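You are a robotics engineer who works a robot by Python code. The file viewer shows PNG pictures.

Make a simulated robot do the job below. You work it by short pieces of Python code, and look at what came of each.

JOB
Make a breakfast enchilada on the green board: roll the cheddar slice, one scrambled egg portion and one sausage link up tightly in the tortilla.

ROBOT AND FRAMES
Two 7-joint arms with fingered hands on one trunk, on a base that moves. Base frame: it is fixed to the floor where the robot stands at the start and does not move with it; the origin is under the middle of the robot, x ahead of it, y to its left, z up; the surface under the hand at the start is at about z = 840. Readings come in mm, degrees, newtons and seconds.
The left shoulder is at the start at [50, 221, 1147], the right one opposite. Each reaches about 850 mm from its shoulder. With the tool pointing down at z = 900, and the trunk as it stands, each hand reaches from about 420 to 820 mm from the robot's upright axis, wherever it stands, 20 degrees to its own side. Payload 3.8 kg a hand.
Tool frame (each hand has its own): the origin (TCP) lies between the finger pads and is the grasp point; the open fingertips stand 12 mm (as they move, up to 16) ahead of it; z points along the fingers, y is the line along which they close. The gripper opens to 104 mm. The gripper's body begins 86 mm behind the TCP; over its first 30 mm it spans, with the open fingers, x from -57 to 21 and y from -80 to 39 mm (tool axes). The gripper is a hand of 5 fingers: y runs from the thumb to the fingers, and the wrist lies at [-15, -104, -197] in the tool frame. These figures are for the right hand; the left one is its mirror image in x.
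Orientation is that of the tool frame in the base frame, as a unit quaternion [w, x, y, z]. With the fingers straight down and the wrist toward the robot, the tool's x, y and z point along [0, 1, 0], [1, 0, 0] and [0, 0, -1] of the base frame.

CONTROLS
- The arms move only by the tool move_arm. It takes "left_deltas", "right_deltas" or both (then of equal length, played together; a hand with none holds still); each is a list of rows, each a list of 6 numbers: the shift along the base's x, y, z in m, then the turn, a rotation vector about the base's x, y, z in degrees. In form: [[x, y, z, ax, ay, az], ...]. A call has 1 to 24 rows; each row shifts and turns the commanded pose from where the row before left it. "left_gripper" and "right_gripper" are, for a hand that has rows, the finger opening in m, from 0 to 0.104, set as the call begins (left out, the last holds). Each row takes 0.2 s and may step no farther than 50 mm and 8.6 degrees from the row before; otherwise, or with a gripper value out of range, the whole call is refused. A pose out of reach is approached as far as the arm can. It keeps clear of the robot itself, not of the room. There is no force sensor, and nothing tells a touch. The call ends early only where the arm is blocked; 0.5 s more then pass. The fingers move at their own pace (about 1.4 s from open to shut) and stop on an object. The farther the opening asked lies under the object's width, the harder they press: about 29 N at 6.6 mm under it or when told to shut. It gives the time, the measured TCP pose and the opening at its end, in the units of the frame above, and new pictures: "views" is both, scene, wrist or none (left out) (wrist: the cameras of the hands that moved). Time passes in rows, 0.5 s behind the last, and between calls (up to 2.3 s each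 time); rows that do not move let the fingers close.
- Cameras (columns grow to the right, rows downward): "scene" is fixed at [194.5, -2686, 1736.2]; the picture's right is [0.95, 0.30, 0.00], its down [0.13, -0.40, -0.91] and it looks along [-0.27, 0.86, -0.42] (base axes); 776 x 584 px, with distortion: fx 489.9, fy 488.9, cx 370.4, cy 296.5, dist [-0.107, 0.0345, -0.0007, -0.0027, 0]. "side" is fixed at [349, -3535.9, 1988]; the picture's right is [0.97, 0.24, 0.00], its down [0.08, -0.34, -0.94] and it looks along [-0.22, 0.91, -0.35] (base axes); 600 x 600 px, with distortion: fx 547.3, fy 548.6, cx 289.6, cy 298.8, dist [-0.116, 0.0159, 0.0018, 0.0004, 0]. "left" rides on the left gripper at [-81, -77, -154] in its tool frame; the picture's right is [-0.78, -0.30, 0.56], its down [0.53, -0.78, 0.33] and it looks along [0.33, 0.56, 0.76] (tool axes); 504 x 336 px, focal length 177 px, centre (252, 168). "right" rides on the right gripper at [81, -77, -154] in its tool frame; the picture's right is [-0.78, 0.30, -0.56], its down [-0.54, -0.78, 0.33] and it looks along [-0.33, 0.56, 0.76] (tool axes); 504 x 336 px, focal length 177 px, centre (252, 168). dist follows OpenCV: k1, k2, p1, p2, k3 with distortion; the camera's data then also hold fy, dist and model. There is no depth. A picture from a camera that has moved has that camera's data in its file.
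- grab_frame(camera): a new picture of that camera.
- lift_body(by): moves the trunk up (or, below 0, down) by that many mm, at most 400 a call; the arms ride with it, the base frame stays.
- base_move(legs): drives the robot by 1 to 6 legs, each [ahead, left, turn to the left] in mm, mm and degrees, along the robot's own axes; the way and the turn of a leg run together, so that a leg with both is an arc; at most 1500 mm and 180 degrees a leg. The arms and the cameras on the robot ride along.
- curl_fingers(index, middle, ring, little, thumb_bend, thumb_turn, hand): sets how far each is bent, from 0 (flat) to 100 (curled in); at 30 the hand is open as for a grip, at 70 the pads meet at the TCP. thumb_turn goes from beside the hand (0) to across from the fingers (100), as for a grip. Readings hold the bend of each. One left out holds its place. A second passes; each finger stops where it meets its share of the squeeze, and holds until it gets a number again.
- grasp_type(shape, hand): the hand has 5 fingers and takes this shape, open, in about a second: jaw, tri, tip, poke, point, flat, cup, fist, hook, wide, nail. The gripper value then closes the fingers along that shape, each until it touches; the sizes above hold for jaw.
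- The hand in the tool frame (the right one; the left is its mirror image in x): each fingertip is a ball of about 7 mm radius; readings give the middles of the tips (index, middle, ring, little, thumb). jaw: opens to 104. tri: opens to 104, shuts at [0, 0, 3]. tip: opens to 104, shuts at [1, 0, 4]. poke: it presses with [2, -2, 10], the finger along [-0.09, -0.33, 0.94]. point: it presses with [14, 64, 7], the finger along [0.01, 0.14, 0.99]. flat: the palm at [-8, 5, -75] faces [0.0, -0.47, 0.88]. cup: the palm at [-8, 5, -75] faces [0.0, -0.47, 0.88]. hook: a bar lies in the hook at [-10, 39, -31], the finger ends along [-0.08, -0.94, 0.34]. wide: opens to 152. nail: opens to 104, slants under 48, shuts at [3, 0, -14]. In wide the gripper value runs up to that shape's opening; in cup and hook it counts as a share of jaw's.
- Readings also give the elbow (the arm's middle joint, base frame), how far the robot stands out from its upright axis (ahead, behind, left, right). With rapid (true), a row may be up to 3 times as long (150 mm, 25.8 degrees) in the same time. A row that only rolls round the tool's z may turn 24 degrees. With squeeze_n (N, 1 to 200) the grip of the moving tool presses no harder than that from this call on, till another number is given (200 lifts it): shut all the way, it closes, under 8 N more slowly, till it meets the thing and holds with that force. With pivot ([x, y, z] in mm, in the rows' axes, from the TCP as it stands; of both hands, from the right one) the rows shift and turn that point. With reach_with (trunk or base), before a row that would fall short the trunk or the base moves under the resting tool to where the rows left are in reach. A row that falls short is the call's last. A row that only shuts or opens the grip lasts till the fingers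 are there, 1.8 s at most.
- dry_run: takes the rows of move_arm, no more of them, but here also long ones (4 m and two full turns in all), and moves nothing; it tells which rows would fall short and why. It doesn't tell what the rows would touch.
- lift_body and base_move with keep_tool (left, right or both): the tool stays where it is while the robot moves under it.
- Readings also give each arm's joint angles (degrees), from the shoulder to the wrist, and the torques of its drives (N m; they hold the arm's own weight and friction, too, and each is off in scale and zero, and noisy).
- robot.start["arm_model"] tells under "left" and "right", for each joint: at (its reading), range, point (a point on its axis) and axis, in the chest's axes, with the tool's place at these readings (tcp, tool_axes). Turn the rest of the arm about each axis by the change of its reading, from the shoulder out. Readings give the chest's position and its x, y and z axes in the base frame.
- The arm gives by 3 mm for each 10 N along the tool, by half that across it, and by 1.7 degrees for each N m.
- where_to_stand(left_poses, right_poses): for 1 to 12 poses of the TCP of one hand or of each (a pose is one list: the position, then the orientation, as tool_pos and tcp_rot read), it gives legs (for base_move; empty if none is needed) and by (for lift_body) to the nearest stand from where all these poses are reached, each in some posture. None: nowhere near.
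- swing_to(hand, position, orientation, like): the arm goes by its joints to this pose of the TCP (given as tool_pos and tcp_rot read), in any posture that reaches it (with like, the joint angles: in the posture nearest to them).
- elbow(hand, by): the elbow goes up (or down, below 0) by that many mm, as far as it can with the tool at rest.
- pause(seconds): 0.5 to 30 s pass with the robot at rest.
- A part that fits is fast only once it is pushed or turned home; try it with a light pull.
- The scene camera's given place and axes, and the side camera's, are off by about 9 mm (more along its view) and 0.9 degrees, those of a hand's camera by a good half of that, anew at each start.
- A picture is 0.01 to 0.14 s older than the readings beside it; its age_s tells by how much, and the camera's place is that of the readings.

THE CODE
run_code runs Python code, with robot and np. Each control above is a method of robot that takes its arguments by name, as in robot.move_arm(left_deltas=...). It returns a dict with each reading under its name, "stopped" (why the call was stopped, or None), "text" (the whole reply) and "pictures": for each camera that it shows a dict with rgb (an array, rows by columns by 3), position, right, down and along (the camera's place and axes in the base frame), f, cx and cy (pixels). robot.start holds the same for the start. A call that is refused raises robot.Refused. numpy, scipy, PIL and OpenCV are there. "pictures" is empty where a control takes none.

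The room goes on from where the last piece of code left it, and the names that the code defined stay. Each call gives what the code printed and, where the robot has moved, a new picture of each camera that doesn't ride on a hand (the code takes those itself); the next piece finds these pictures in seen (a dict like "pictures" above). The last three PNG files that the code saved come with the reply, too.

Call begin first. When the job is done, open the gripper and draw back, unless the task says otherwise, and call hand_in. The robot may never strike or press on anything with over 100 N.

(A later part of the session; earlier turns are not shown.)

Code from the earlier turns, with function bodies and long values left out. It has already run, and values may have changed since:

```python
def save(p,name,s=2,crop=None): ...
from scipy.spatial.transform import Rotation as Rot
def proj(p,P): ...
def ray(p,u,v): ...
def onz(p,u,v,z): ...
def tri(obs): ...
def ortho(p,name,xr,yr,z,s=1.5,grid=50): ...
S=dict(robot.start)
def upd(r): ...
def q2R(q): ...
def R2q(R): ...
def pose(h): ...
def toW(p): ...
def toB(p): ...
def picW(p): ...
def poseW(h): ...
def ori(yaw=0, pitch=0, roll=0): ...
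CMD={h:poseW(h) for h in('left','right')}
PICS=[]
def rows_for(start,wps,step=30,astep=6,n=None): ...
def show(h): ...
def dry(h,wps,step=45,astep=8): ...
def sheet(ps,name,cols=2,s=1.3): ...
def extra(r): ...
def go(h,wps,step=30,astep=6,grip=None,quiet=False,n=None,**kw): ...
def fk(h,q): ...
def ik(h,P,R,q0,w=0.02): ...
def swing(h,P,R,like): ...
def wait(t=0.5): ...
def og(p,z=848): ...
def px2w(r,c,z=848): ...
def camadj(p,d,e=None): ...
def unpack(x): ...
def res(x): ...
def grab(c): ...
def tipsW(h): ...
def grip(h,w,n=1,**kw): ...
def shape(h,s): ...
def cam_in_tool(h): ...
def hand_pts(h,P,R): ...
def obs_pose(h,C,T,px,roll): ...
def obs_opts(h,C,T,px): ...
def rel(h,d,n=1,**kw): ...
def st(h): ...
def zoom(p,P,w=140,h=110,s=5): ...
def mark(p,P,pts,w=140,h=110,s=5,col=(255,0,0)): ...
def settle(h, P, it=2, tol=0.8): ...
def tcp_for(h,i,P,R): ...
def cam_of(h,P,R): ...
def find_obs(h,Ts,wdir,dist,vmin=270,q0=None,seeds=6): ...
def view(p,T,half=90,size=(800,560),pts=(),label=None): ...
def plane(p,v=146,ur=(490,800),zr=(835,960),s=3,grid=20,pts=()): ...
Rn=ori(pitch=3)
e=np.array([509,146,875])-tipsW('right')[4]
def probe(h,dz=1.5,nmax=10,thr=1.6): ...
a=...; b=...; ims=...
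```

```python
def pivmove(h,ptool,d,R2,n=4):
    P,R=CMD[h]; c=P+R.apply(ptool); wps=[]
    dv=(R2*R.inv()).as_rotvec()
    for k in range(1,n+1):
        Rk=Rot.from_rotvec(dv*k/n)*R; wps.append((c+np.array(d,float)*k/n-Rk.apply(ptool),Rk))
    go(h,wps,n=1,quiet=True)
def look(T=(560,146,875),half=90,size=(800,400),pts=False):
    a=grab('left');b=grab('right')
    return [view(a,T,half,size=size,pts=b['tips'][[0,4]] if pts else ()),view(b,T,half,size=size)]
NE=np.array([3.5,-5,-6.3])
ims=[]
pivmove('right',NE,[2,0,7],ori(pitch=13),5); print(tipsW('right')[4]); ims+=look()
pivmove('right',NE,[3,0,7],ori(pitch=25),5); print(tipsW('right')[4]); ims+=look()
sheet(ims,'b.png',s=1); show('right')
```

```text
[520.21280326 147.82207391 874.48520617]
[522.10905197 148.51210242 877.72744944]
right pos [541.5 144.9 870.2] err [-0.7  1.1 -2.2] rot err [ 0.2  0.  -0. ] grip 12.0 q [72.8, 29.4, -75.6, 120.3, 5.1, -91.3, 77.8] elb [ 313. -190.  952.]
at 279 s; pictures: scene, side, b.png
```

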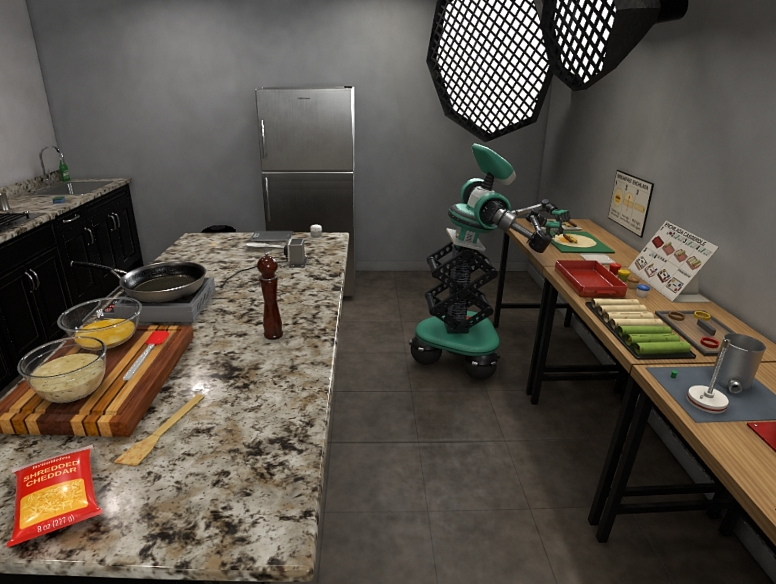

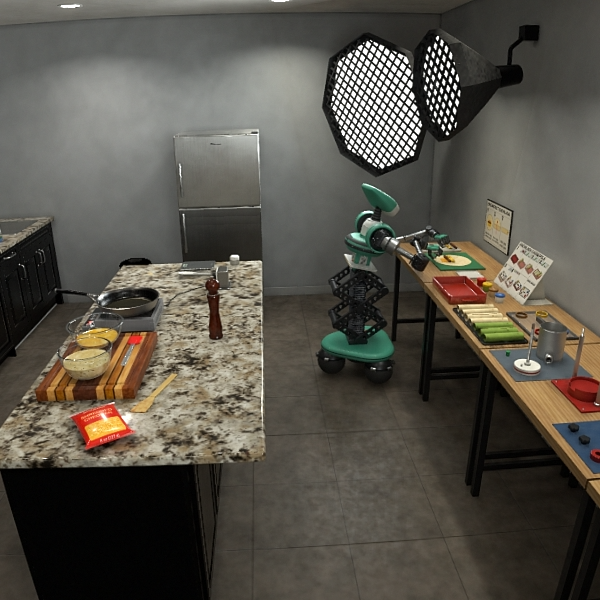

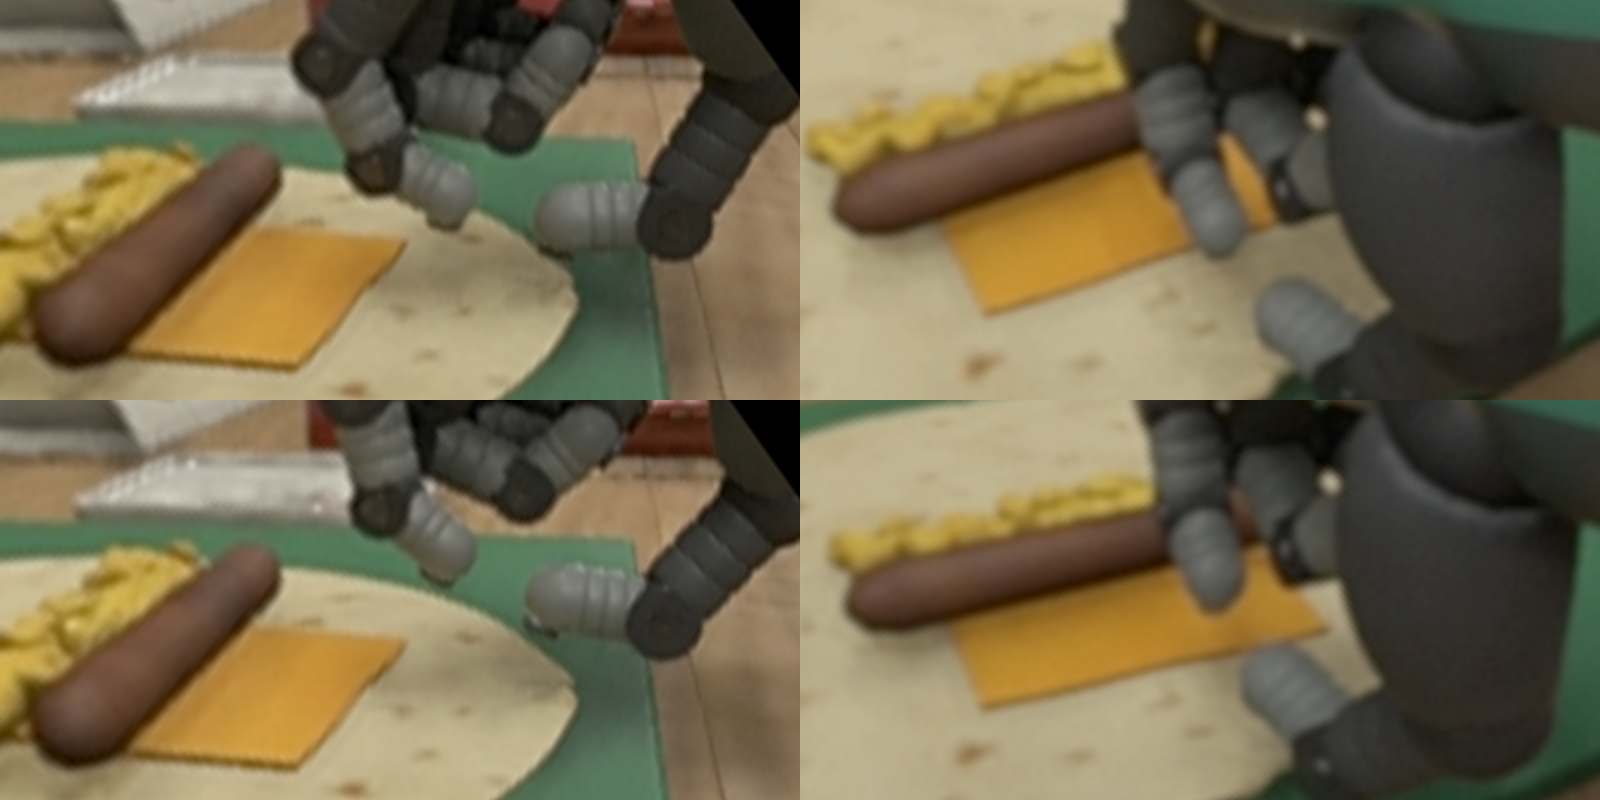

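```python
go('right',([520,70,885],ori(pitch=25)),step=20); wait()
a=grab('left');b=grab('right')
sheet([view(a,[530,146,855],45,size=(800,400)),view(b,[530,146,855],70,size=(800,400))],'a.png',s=1)
sheet([ortho(q,None,(490,660),(40,250),851.3,3.8,grid=20) for q in (a,b)],'b.png',s=1)
```

```text
right pos [518.8  70.8 883.4] err [-1.2  0.8 -1.6] rot err [ 0.3 -0.   0. ] grip 12.0 q [70.8, 45.8, -71.9, 133.1, 8.9, -87.8, 77.2] elb [ 271. -261.  969.]
at 281 s; pictures: scene, side, a.png, b.png
```

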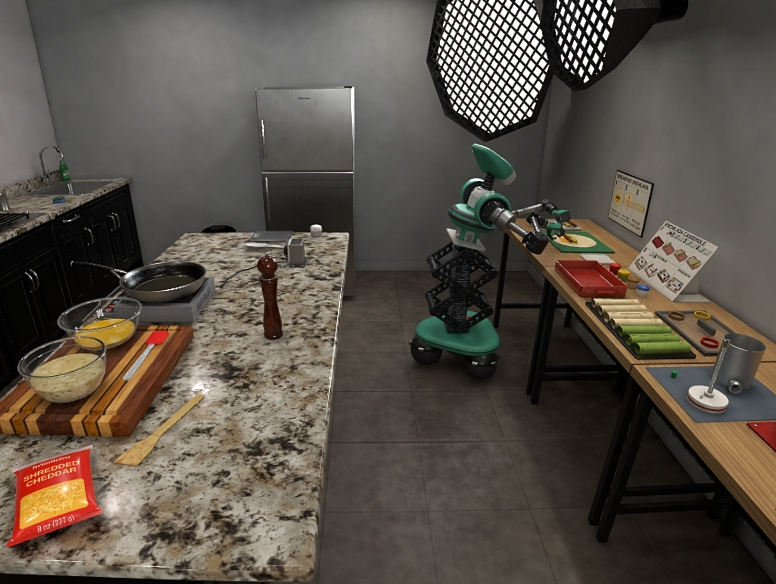

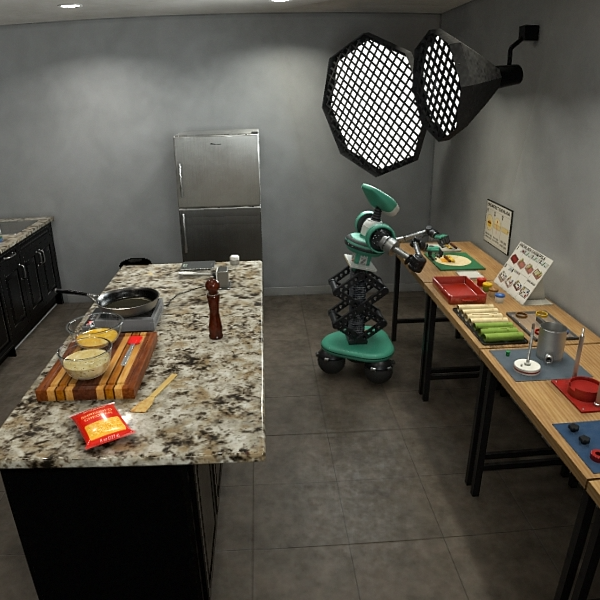

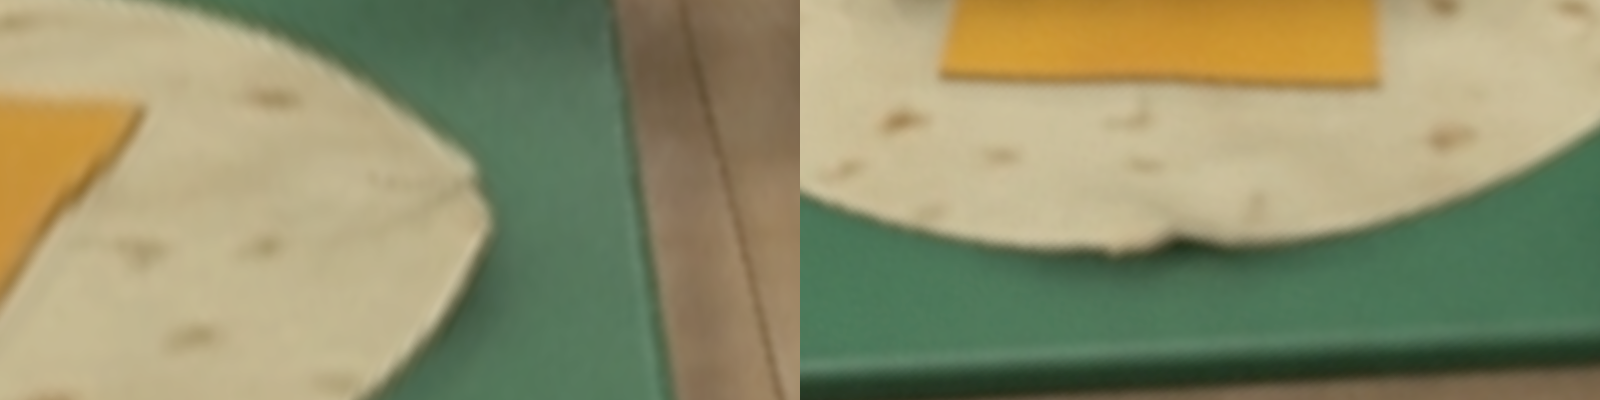

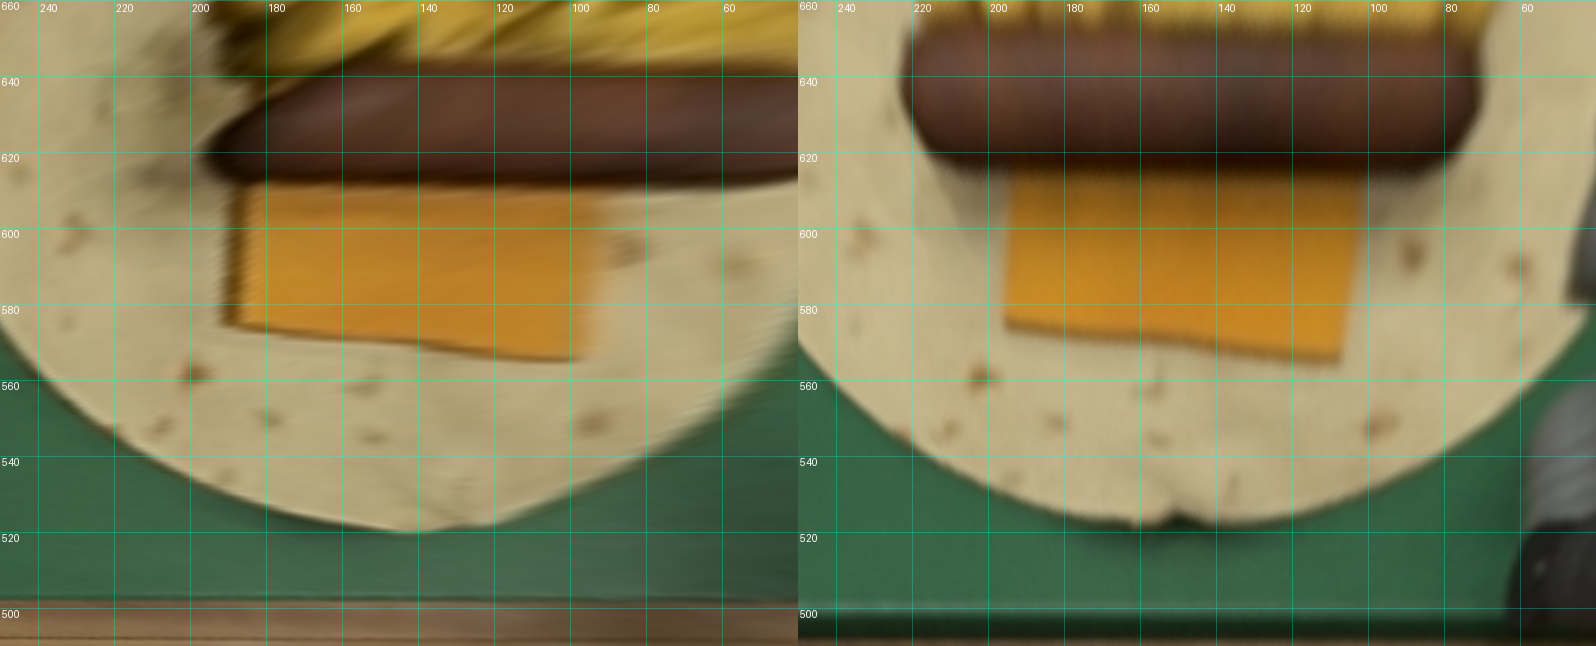

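```python
go('right',([530,100,915],ori(pitch=15)),step=20)
shape('right','tip'); grip('right',60,squeeze_n=20); wait(); print(S['right_grip_width'],S['right_fingertips'])
Rn=ori(pitch=8)
go('right',(tcp_for('right',4,[510,148,885],Rn),Rn),step=20)
go('right',(tcp_for('right',4,[510,148,866],Rn),Rn),step=6); print(tipsW('right')[[0,4]])
for i in range(3):
    rel('right',[0,0,-2]); st('right')
print(tipsW('right')[[0,4]])
sheet(look((540,146,870),70,(800,480),True),'b.png',s=1)
```

```text
right pos [526.4  98.5 915.2] err [-3.6 -1.5  0.2] rot err [-0.1 -0.1 -0.1] grip 12.0 q [77.0, 36.0, -65.3, 125.0, 25.5, -95.9, 70.7] elb [ 309. -223.  980.]
60.5 [[0.2, 36.8, 4.0], [-7.8, -4.2, -47.9], [-25.1, -7.1, -55.1], [-37.0, -10.0, -61.6], [-0.5, -38.1, 3.2]]
right pos [544.7 149.3 891.7] err [-2.6  0.8 -1.8] rot err [-0.3 -0.1  0.1] grip 60.5 q [78.8, 24.7, -67.5, 111.6, 28.7, -96.2, 69.8] elb [ 333. -170.  980.]
right pos [545.  148.7 873. ] err [-2.3  0.2 -1.5] rot err [-0.3 -0.2  0.1] grip 60.5 q [76.9, 25.3, -68.8, 111.4, 26.7, -94.3, 70.5] elb [ 329. -169.  967.]
[[581.9580417  148.96093261 874.26623369]
 [507.70569048 148.03848068 864.42360092]]
cmd [547.3 148.5 872.5] pos [546.4 148.5 871. ] w 60.5 tipz [865.3 910.9 917.6 923.7 855.4] tq [13.44, -0.4, 8.14, 1.15, -1.06, 0.24, -0.12]
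cmd [547.3 148.5 870.5] pos [546.8 148.4 870.5] w 60.5 tipz [864.8 910.4 917.1 923.2 854.9] tq [13.31, -0.97, 8.12, 1.07, -1.03, 0.22, -0.15]
cmd [547.3 148.5 868.5] pos [546.1 148.9 869.6] w 60.5 tipz [863.9 909.5 916.2 922.3 854. ] tq [12.1, -0.01, 7.31, 0.89, -0.73, 0.17, -0.17]
[[583.09122743 149.23641422 870.86623369]
 [508.8388762  148.31396228 861.02360092]]
at 288 s; pictures: scene, side, b.png
```

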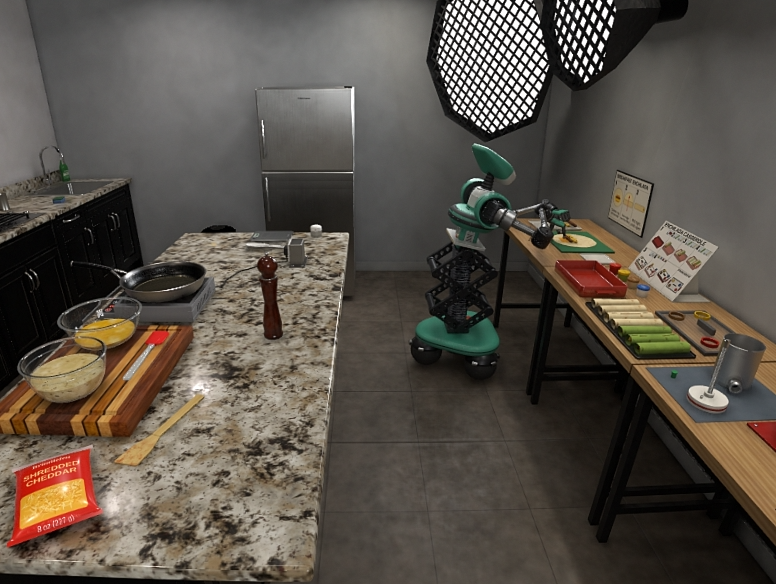

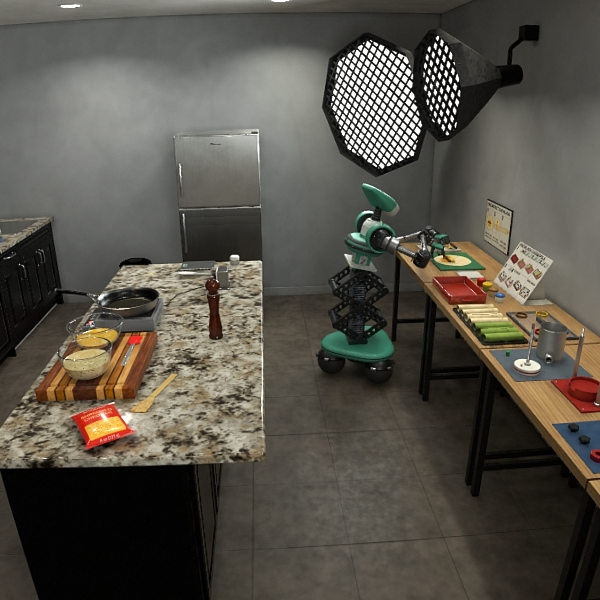

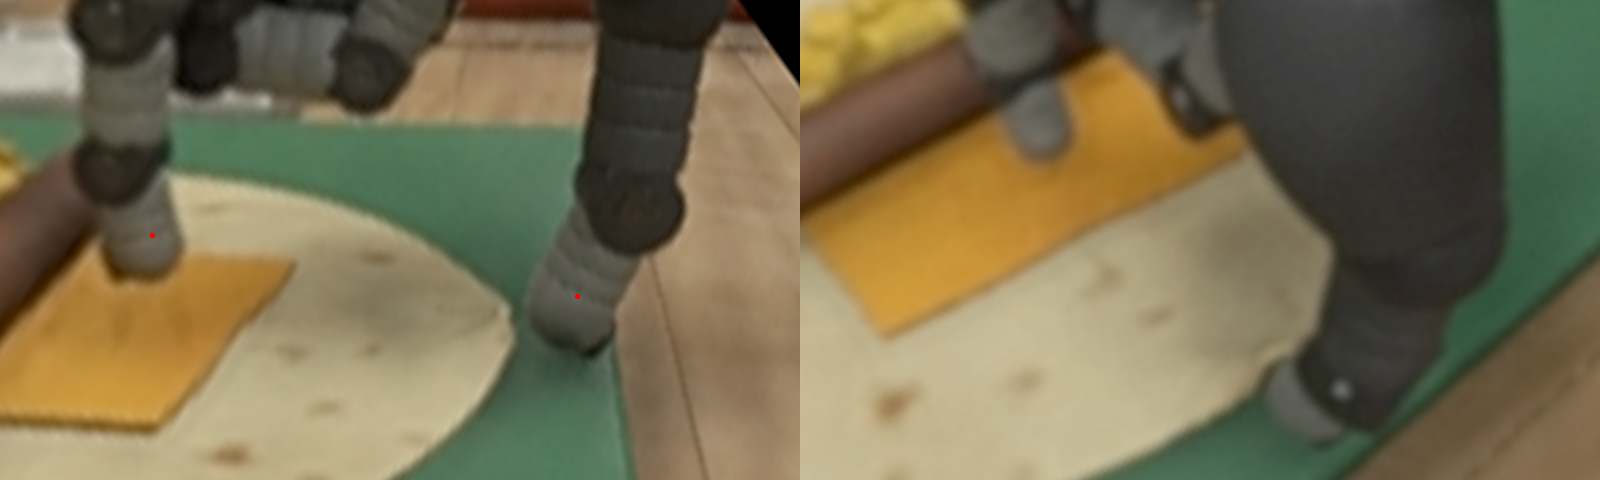

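```python
TC=np.array([-0.5,-37,5.])
ims=[]
rel('right',[8,0,1.5],n=4); print(tipsW('right')[4]); ims+=look((540,146,870),70,(800,400),True)
pivmove('right',TC,[3,0,4],ori(pitch=25),6); print(tipsW('right')[4]); ims+=look((540,146,870),70,(800,400),True)
sheet(ims,'b.png',s=1)
```

```text
[514.83056353 150.22630689 860.9137555 ]
[519.39754762 147.54021169 864.88250687]
at 291 s; pictures: scene, side, b.png
```

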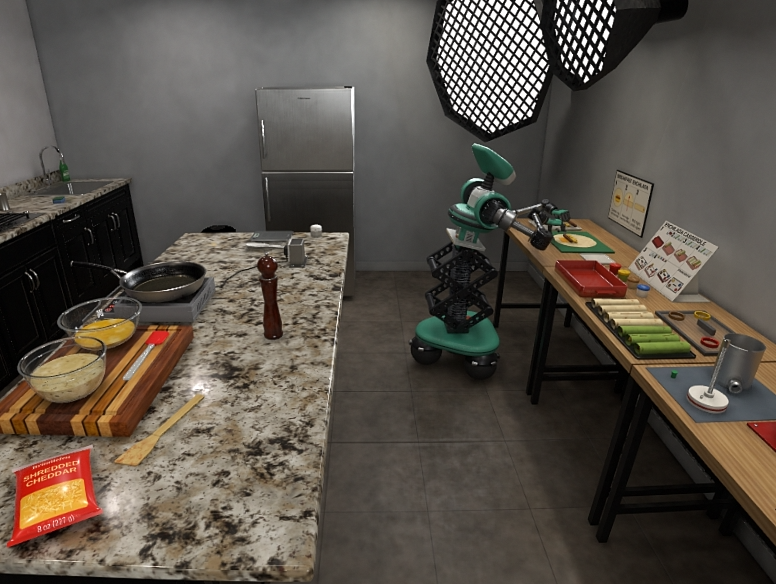

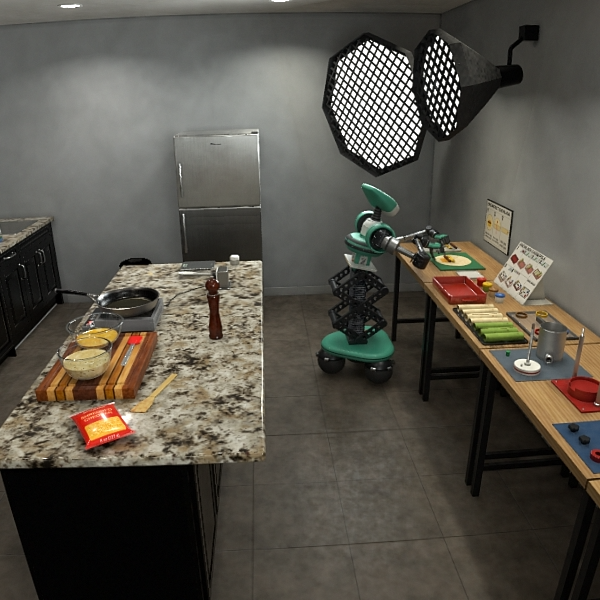

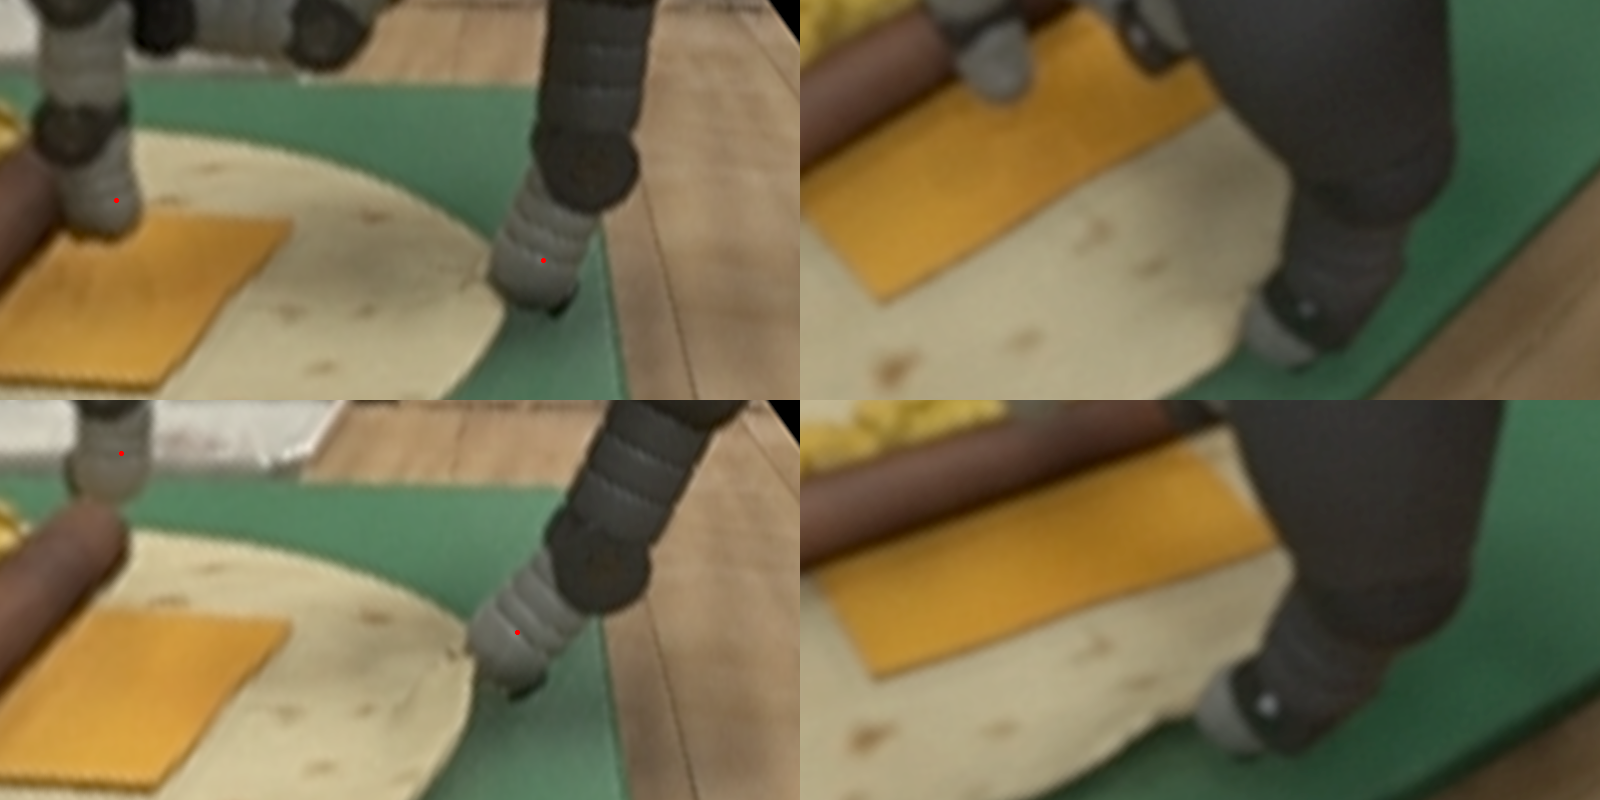

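```python
ims=[]
pivmove('right',TC,[3,0,5],ori(pitch=42),6); print(tipsW('right')[4]); ims+=look((540,146,870),70,(800,400),True)
rel('right',[6,0,2],n=4); print(tipsW('right')[4]); ims+=look((540,146,870),70,(800,400),True)
sheet(ims,'b.png',s=1); show('right')
```

```text
[521.19465247 149.83546551 869.04619549]
[527.00513774 146.88116186 870.75077242]
right pos [553.3 147.5 898.5] err [-2.2 -1.  -0.8] rot err [-0.1  0.3  0.3] grip 60.4 q [74.8, 30.3, -83.5, 121.7, -13.3, -89.9, 84.2] elb [ 313. -196.  957.]
at 295 s; pictures: scene, side, b.png
```

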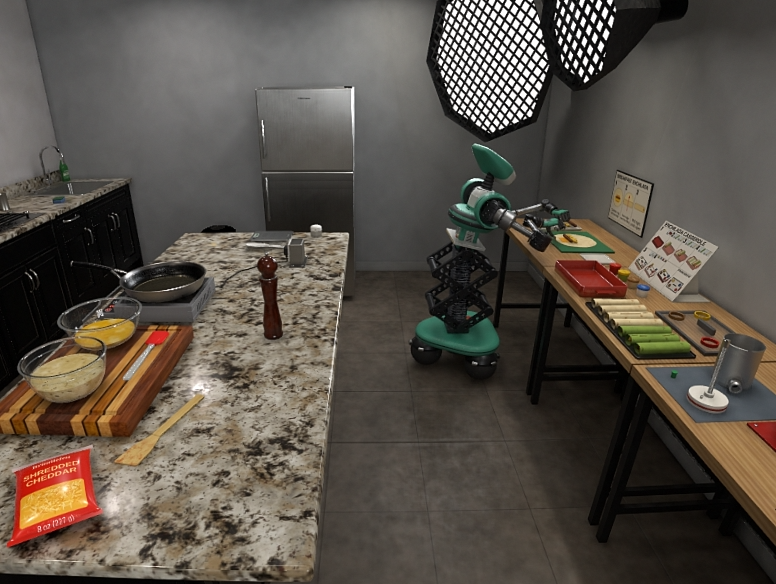

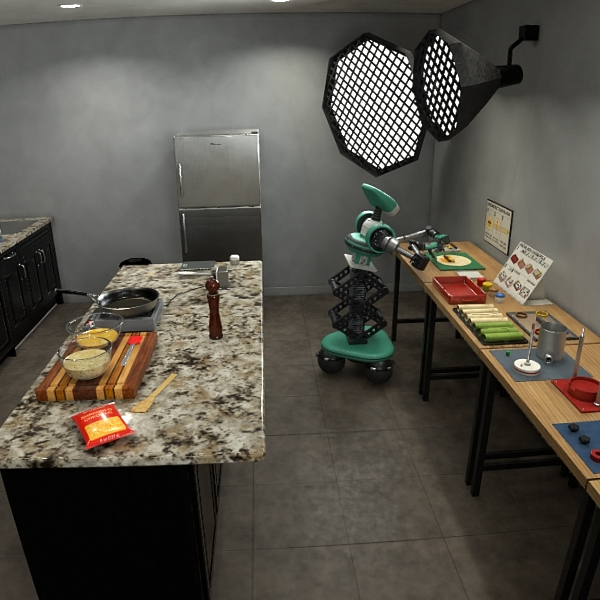

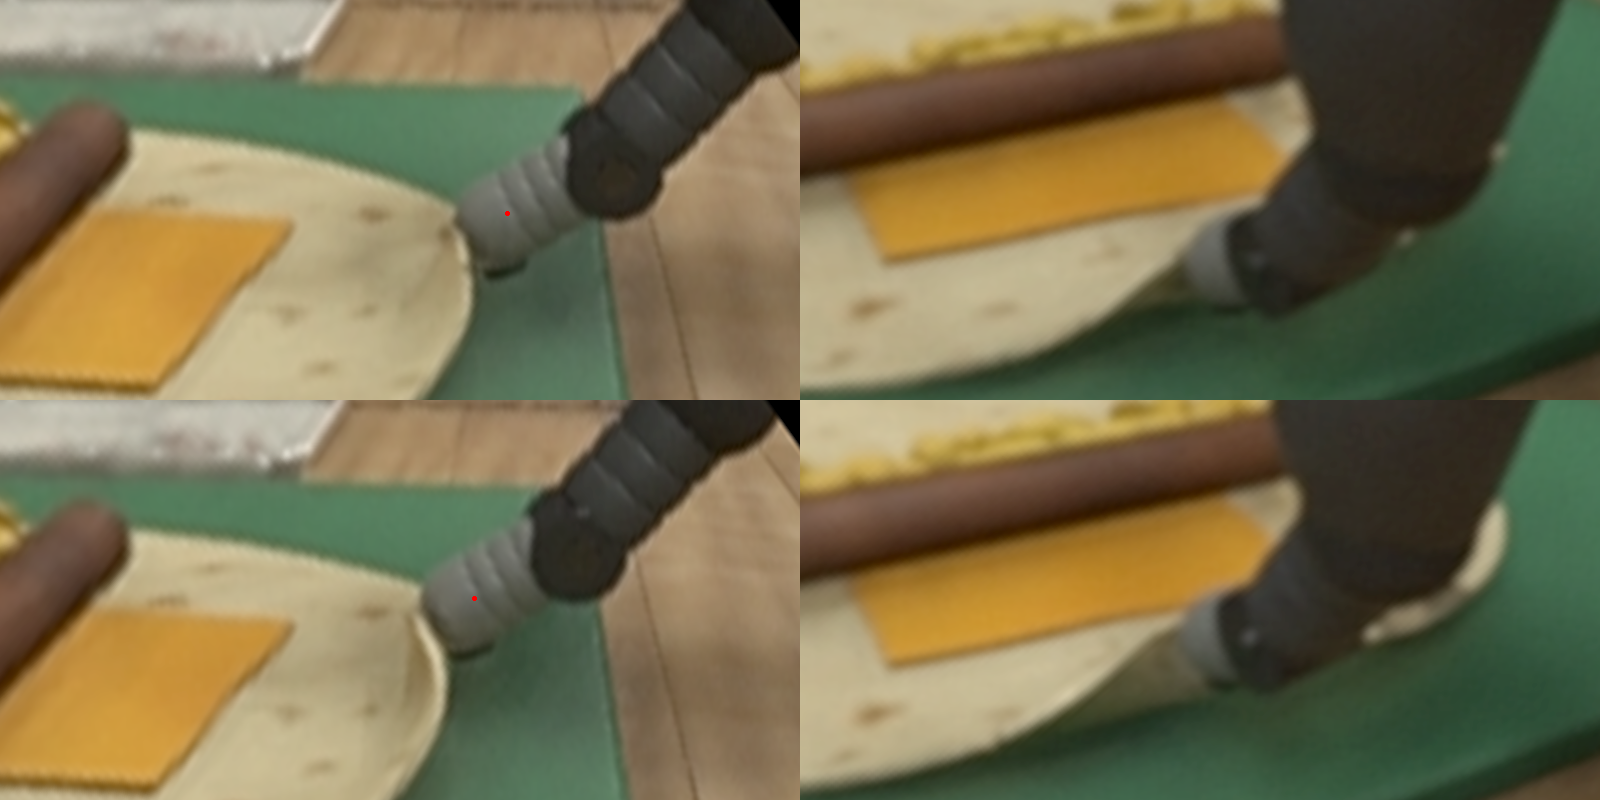

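```python
ims=[]
rel('right',[6,0,-4],n=4); print(tipsW('right')[4]); ims+=look((540,146,870),70,(800,400),True)
rel('right',[0,0,-5],n=4); print(tipsW('right')[4]); ims+=look((540,146,870),70,(800,400),True)
sheet(ims,'b.png',s=1); show('right')
```

```text
[533.75714947 147.01978067 866.96341692]
[532.15245129 147.38196518 861.67697947]
right pos [558.5 147.5 889.2] err [-3.  -1.  -1.1] rot err [-0.   0.3  0.2] grip 60.8 q [74.0, 30.3, -83.9, 119.9, -14.3, -88.2, 84.9] elb [ 308. -197.  952.]
at 297 s; pictures: scene, side, b.png
```

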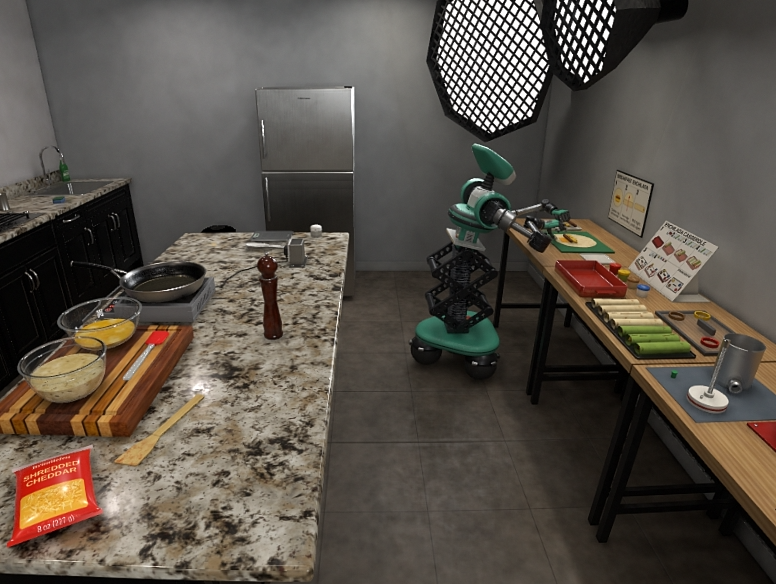

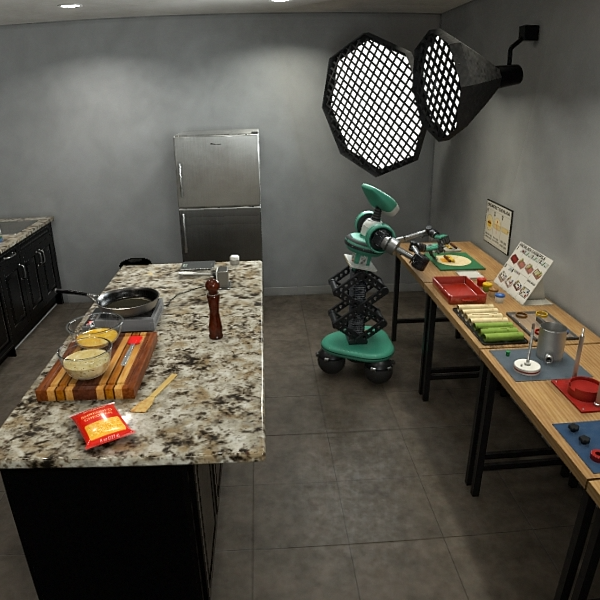

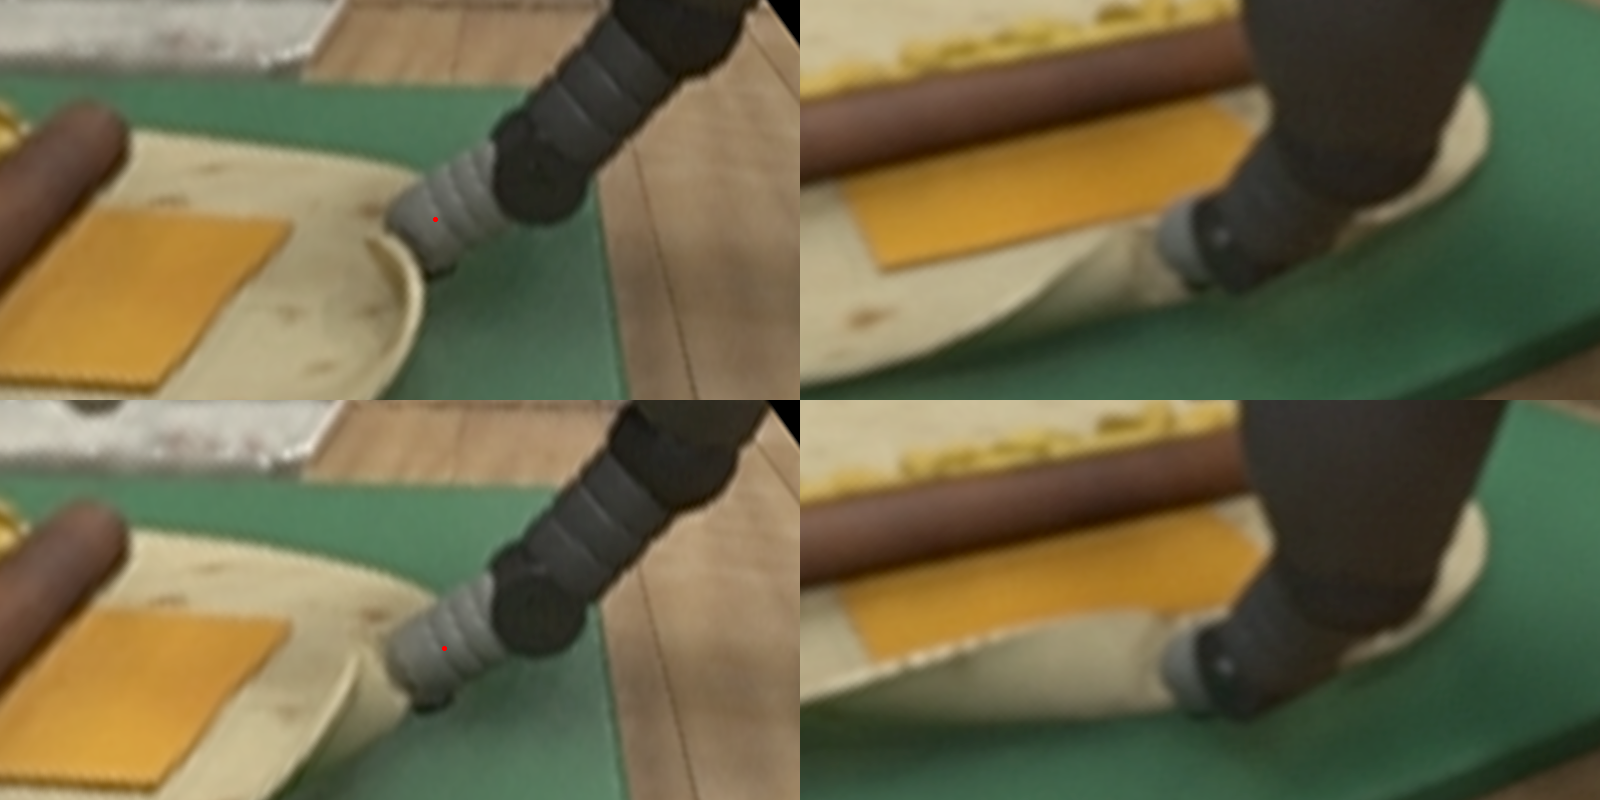

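```python
ims=[]
rel('right',[-7,0,0.5],n=4); print(tipsW('right')[4]); ims+=look((540,146,870),70,(800,400),True)
rel('right',[-7,0,0],n=4); print(tipsW('right')[4]); ims+=look((540,146,870),70,(800,400),True)
sheet(ims,'b.png',s=1); show('right')
```

```text
[525.95276971 148.99873614 861.27697947]
[518.53853416 148.0611268  860.37697947]
right pos [544.9 148.2 887.9] err [-2.6 -0.3 -2.9] rot err [-0.   0.3  0.2] grip 60.3 q [73.9, 30.4, -85.1, 122.1, -15.0, -90.5, 85.4] elb [ 310. -195.  953.]
at 299 s; pictures: scene, side, b.png
```

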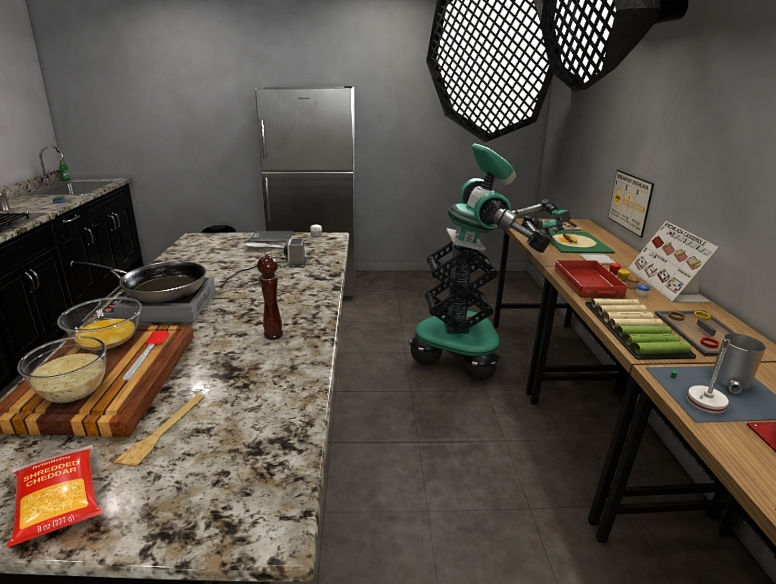

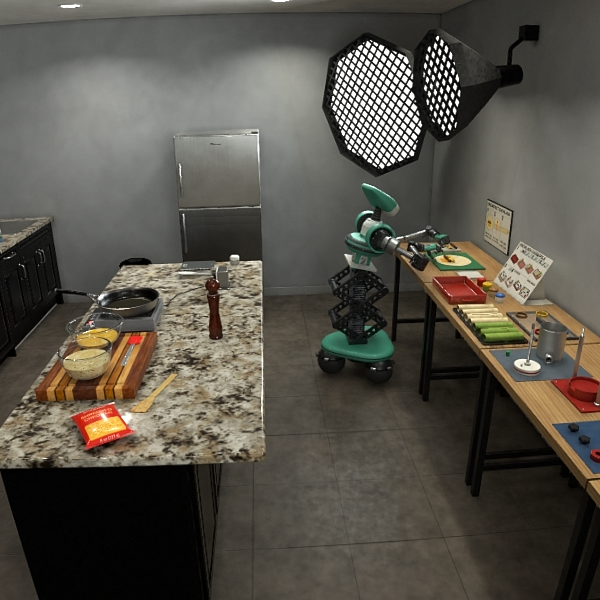

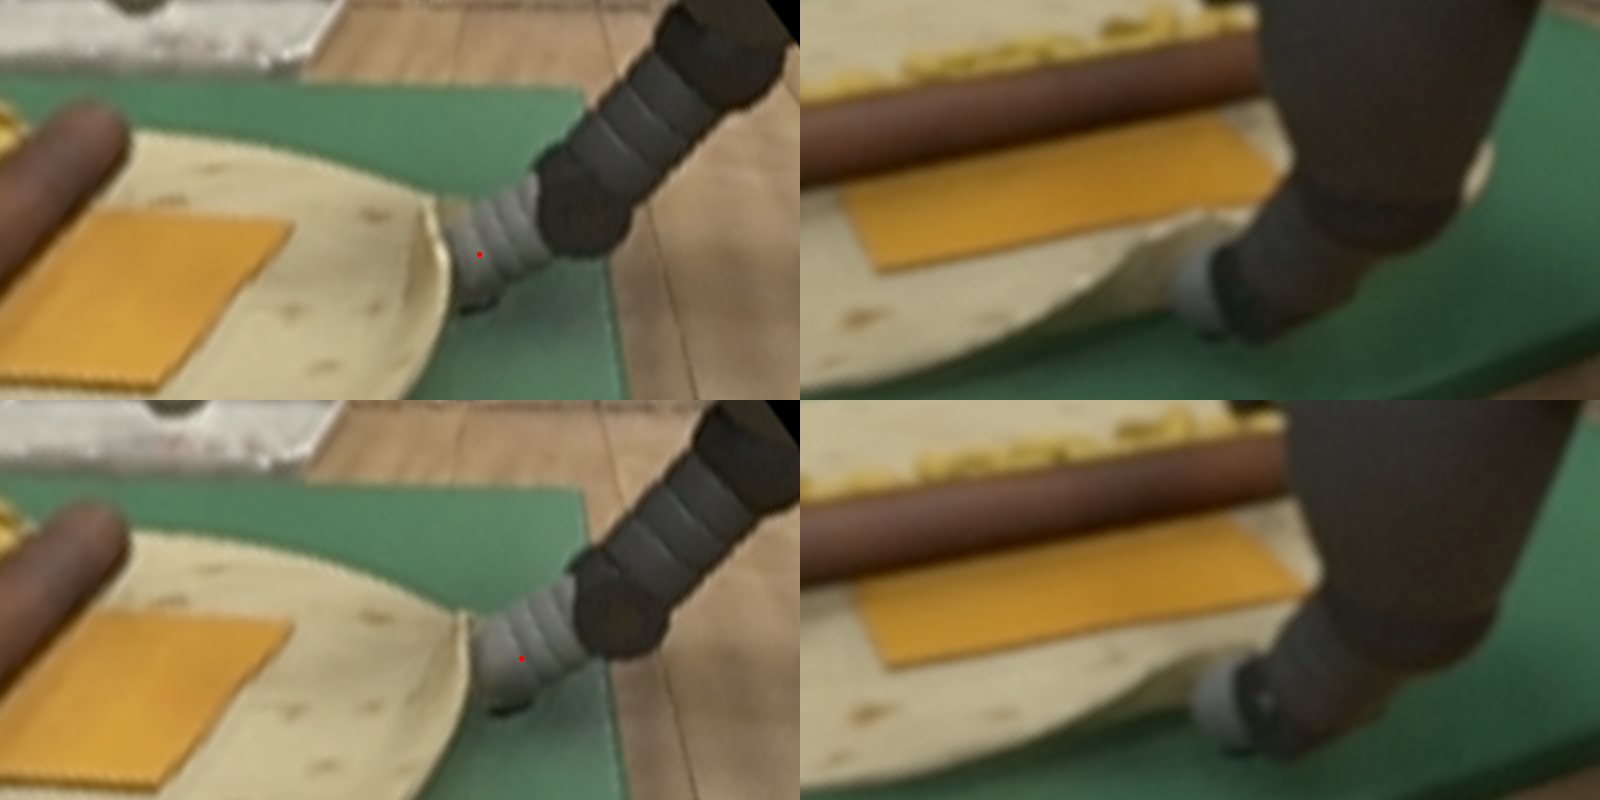

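```python
ims=[]
rel('right',[-6,0,2.5],n=3); print(tipsW('right')[4]); ims+=look((540,146,870),70,(800,400),True)
pivmove('right',TC,[0,0,0.5],ori(pitch=22),6); print(tipsW('right')[[0,4]]); ims+=look((540,146,870),70,(800,400),True)
sheet(ims,'b.png',s=1); show('right')
plane(PICS[-2],146,(490,680),(835,920),6,10,pts=tipsW('right')[[0,4]]).save('a.png')
```

```text
[513.05729409 146.94040953 864.47697947]
[[581.45181187 148.20845656 892.65671034]
 [511.63351589 147.93432278 865.79762628]]
right pos [545.8 148.  882.7] err [-4.  -0.5 -1.2] rot err [-0.3  0.2 -0. ] grip 60.3 q [76.0, 28.0, -74.2, 118.2, 11.5, -92.4, 76.3] elb [ 318. -184.  966.]
at 301 s; pictures: scene, side, b.png, a.png
```

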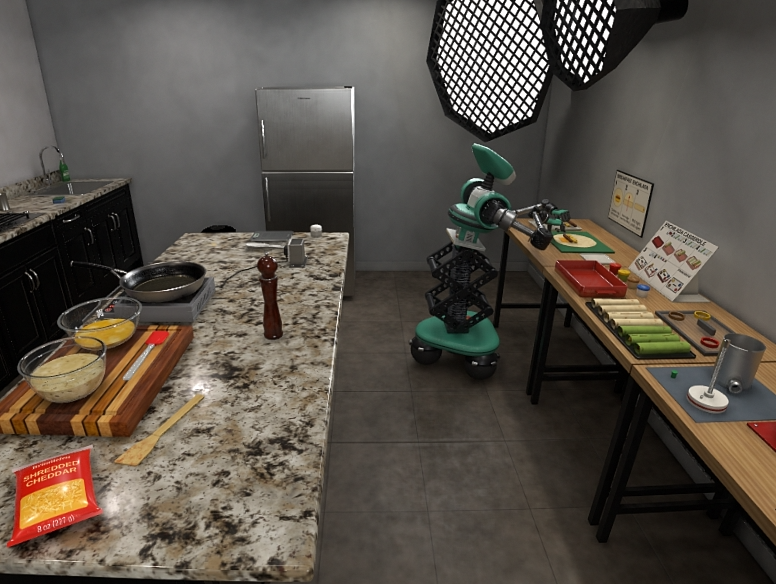

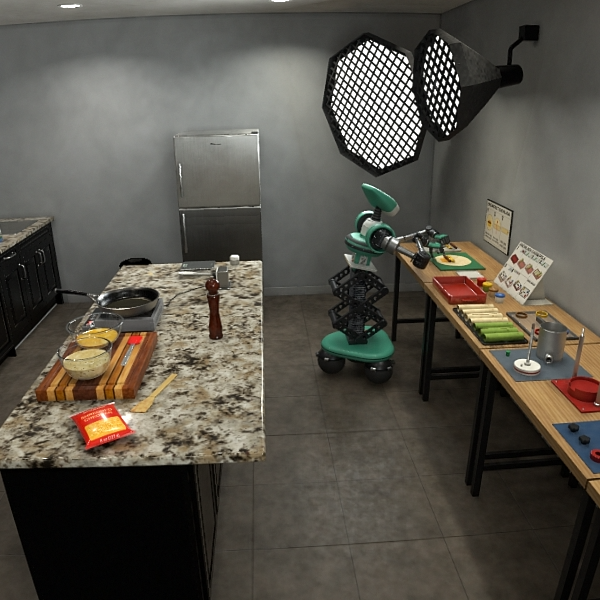

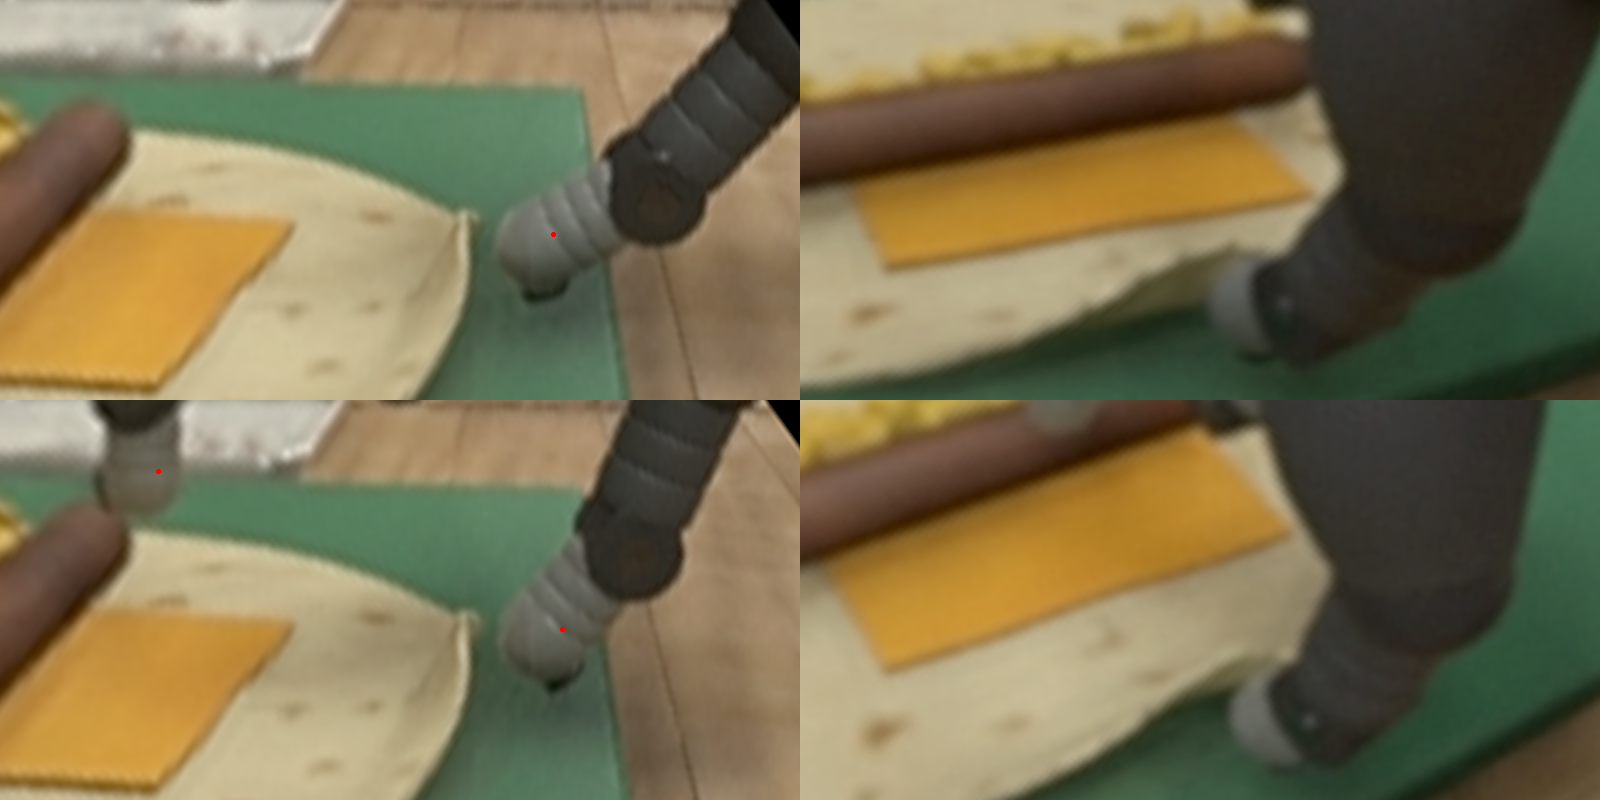

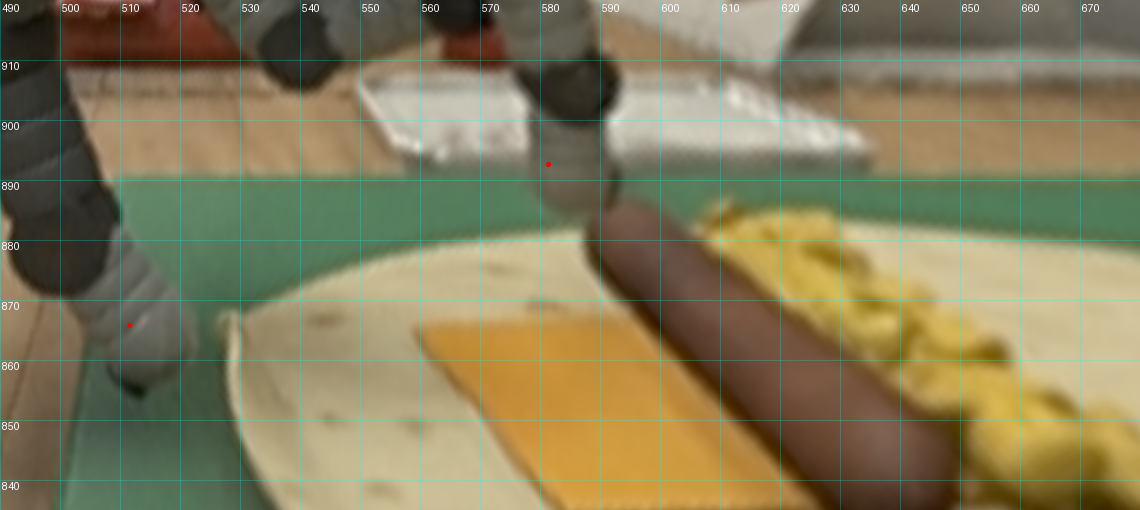

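```python
sc=grab('scene'); sd=grab('side')
def planeview(p,v,ur,zr,s,grid):
    return plane(p,v,ur,zr,s,grid)
sheet([plane(sc,40,(-350,700),(0,1300),0.7,100),plane(sd,40,(-350,700),(0,1300),0.7,100)],'a.png',s=1)
print(toW(S['chest position']),S['chest axes'],S['robot x, y, heading'],toW(list(S['robot x, y, heading'][:2])+[0]))
```

```text
[  33.242997    148.42918564 1088.4       ] [[0.9304, 0.2927, -0.2207], [-0.3001, 0.9539, -0.0001], [0.2105, 0.0663, 0.9753]] [-43.9, 139.0, 17.6] [ -0.5788916 145.7665081   0.       ]
at 301 s; pictures: a.png
```

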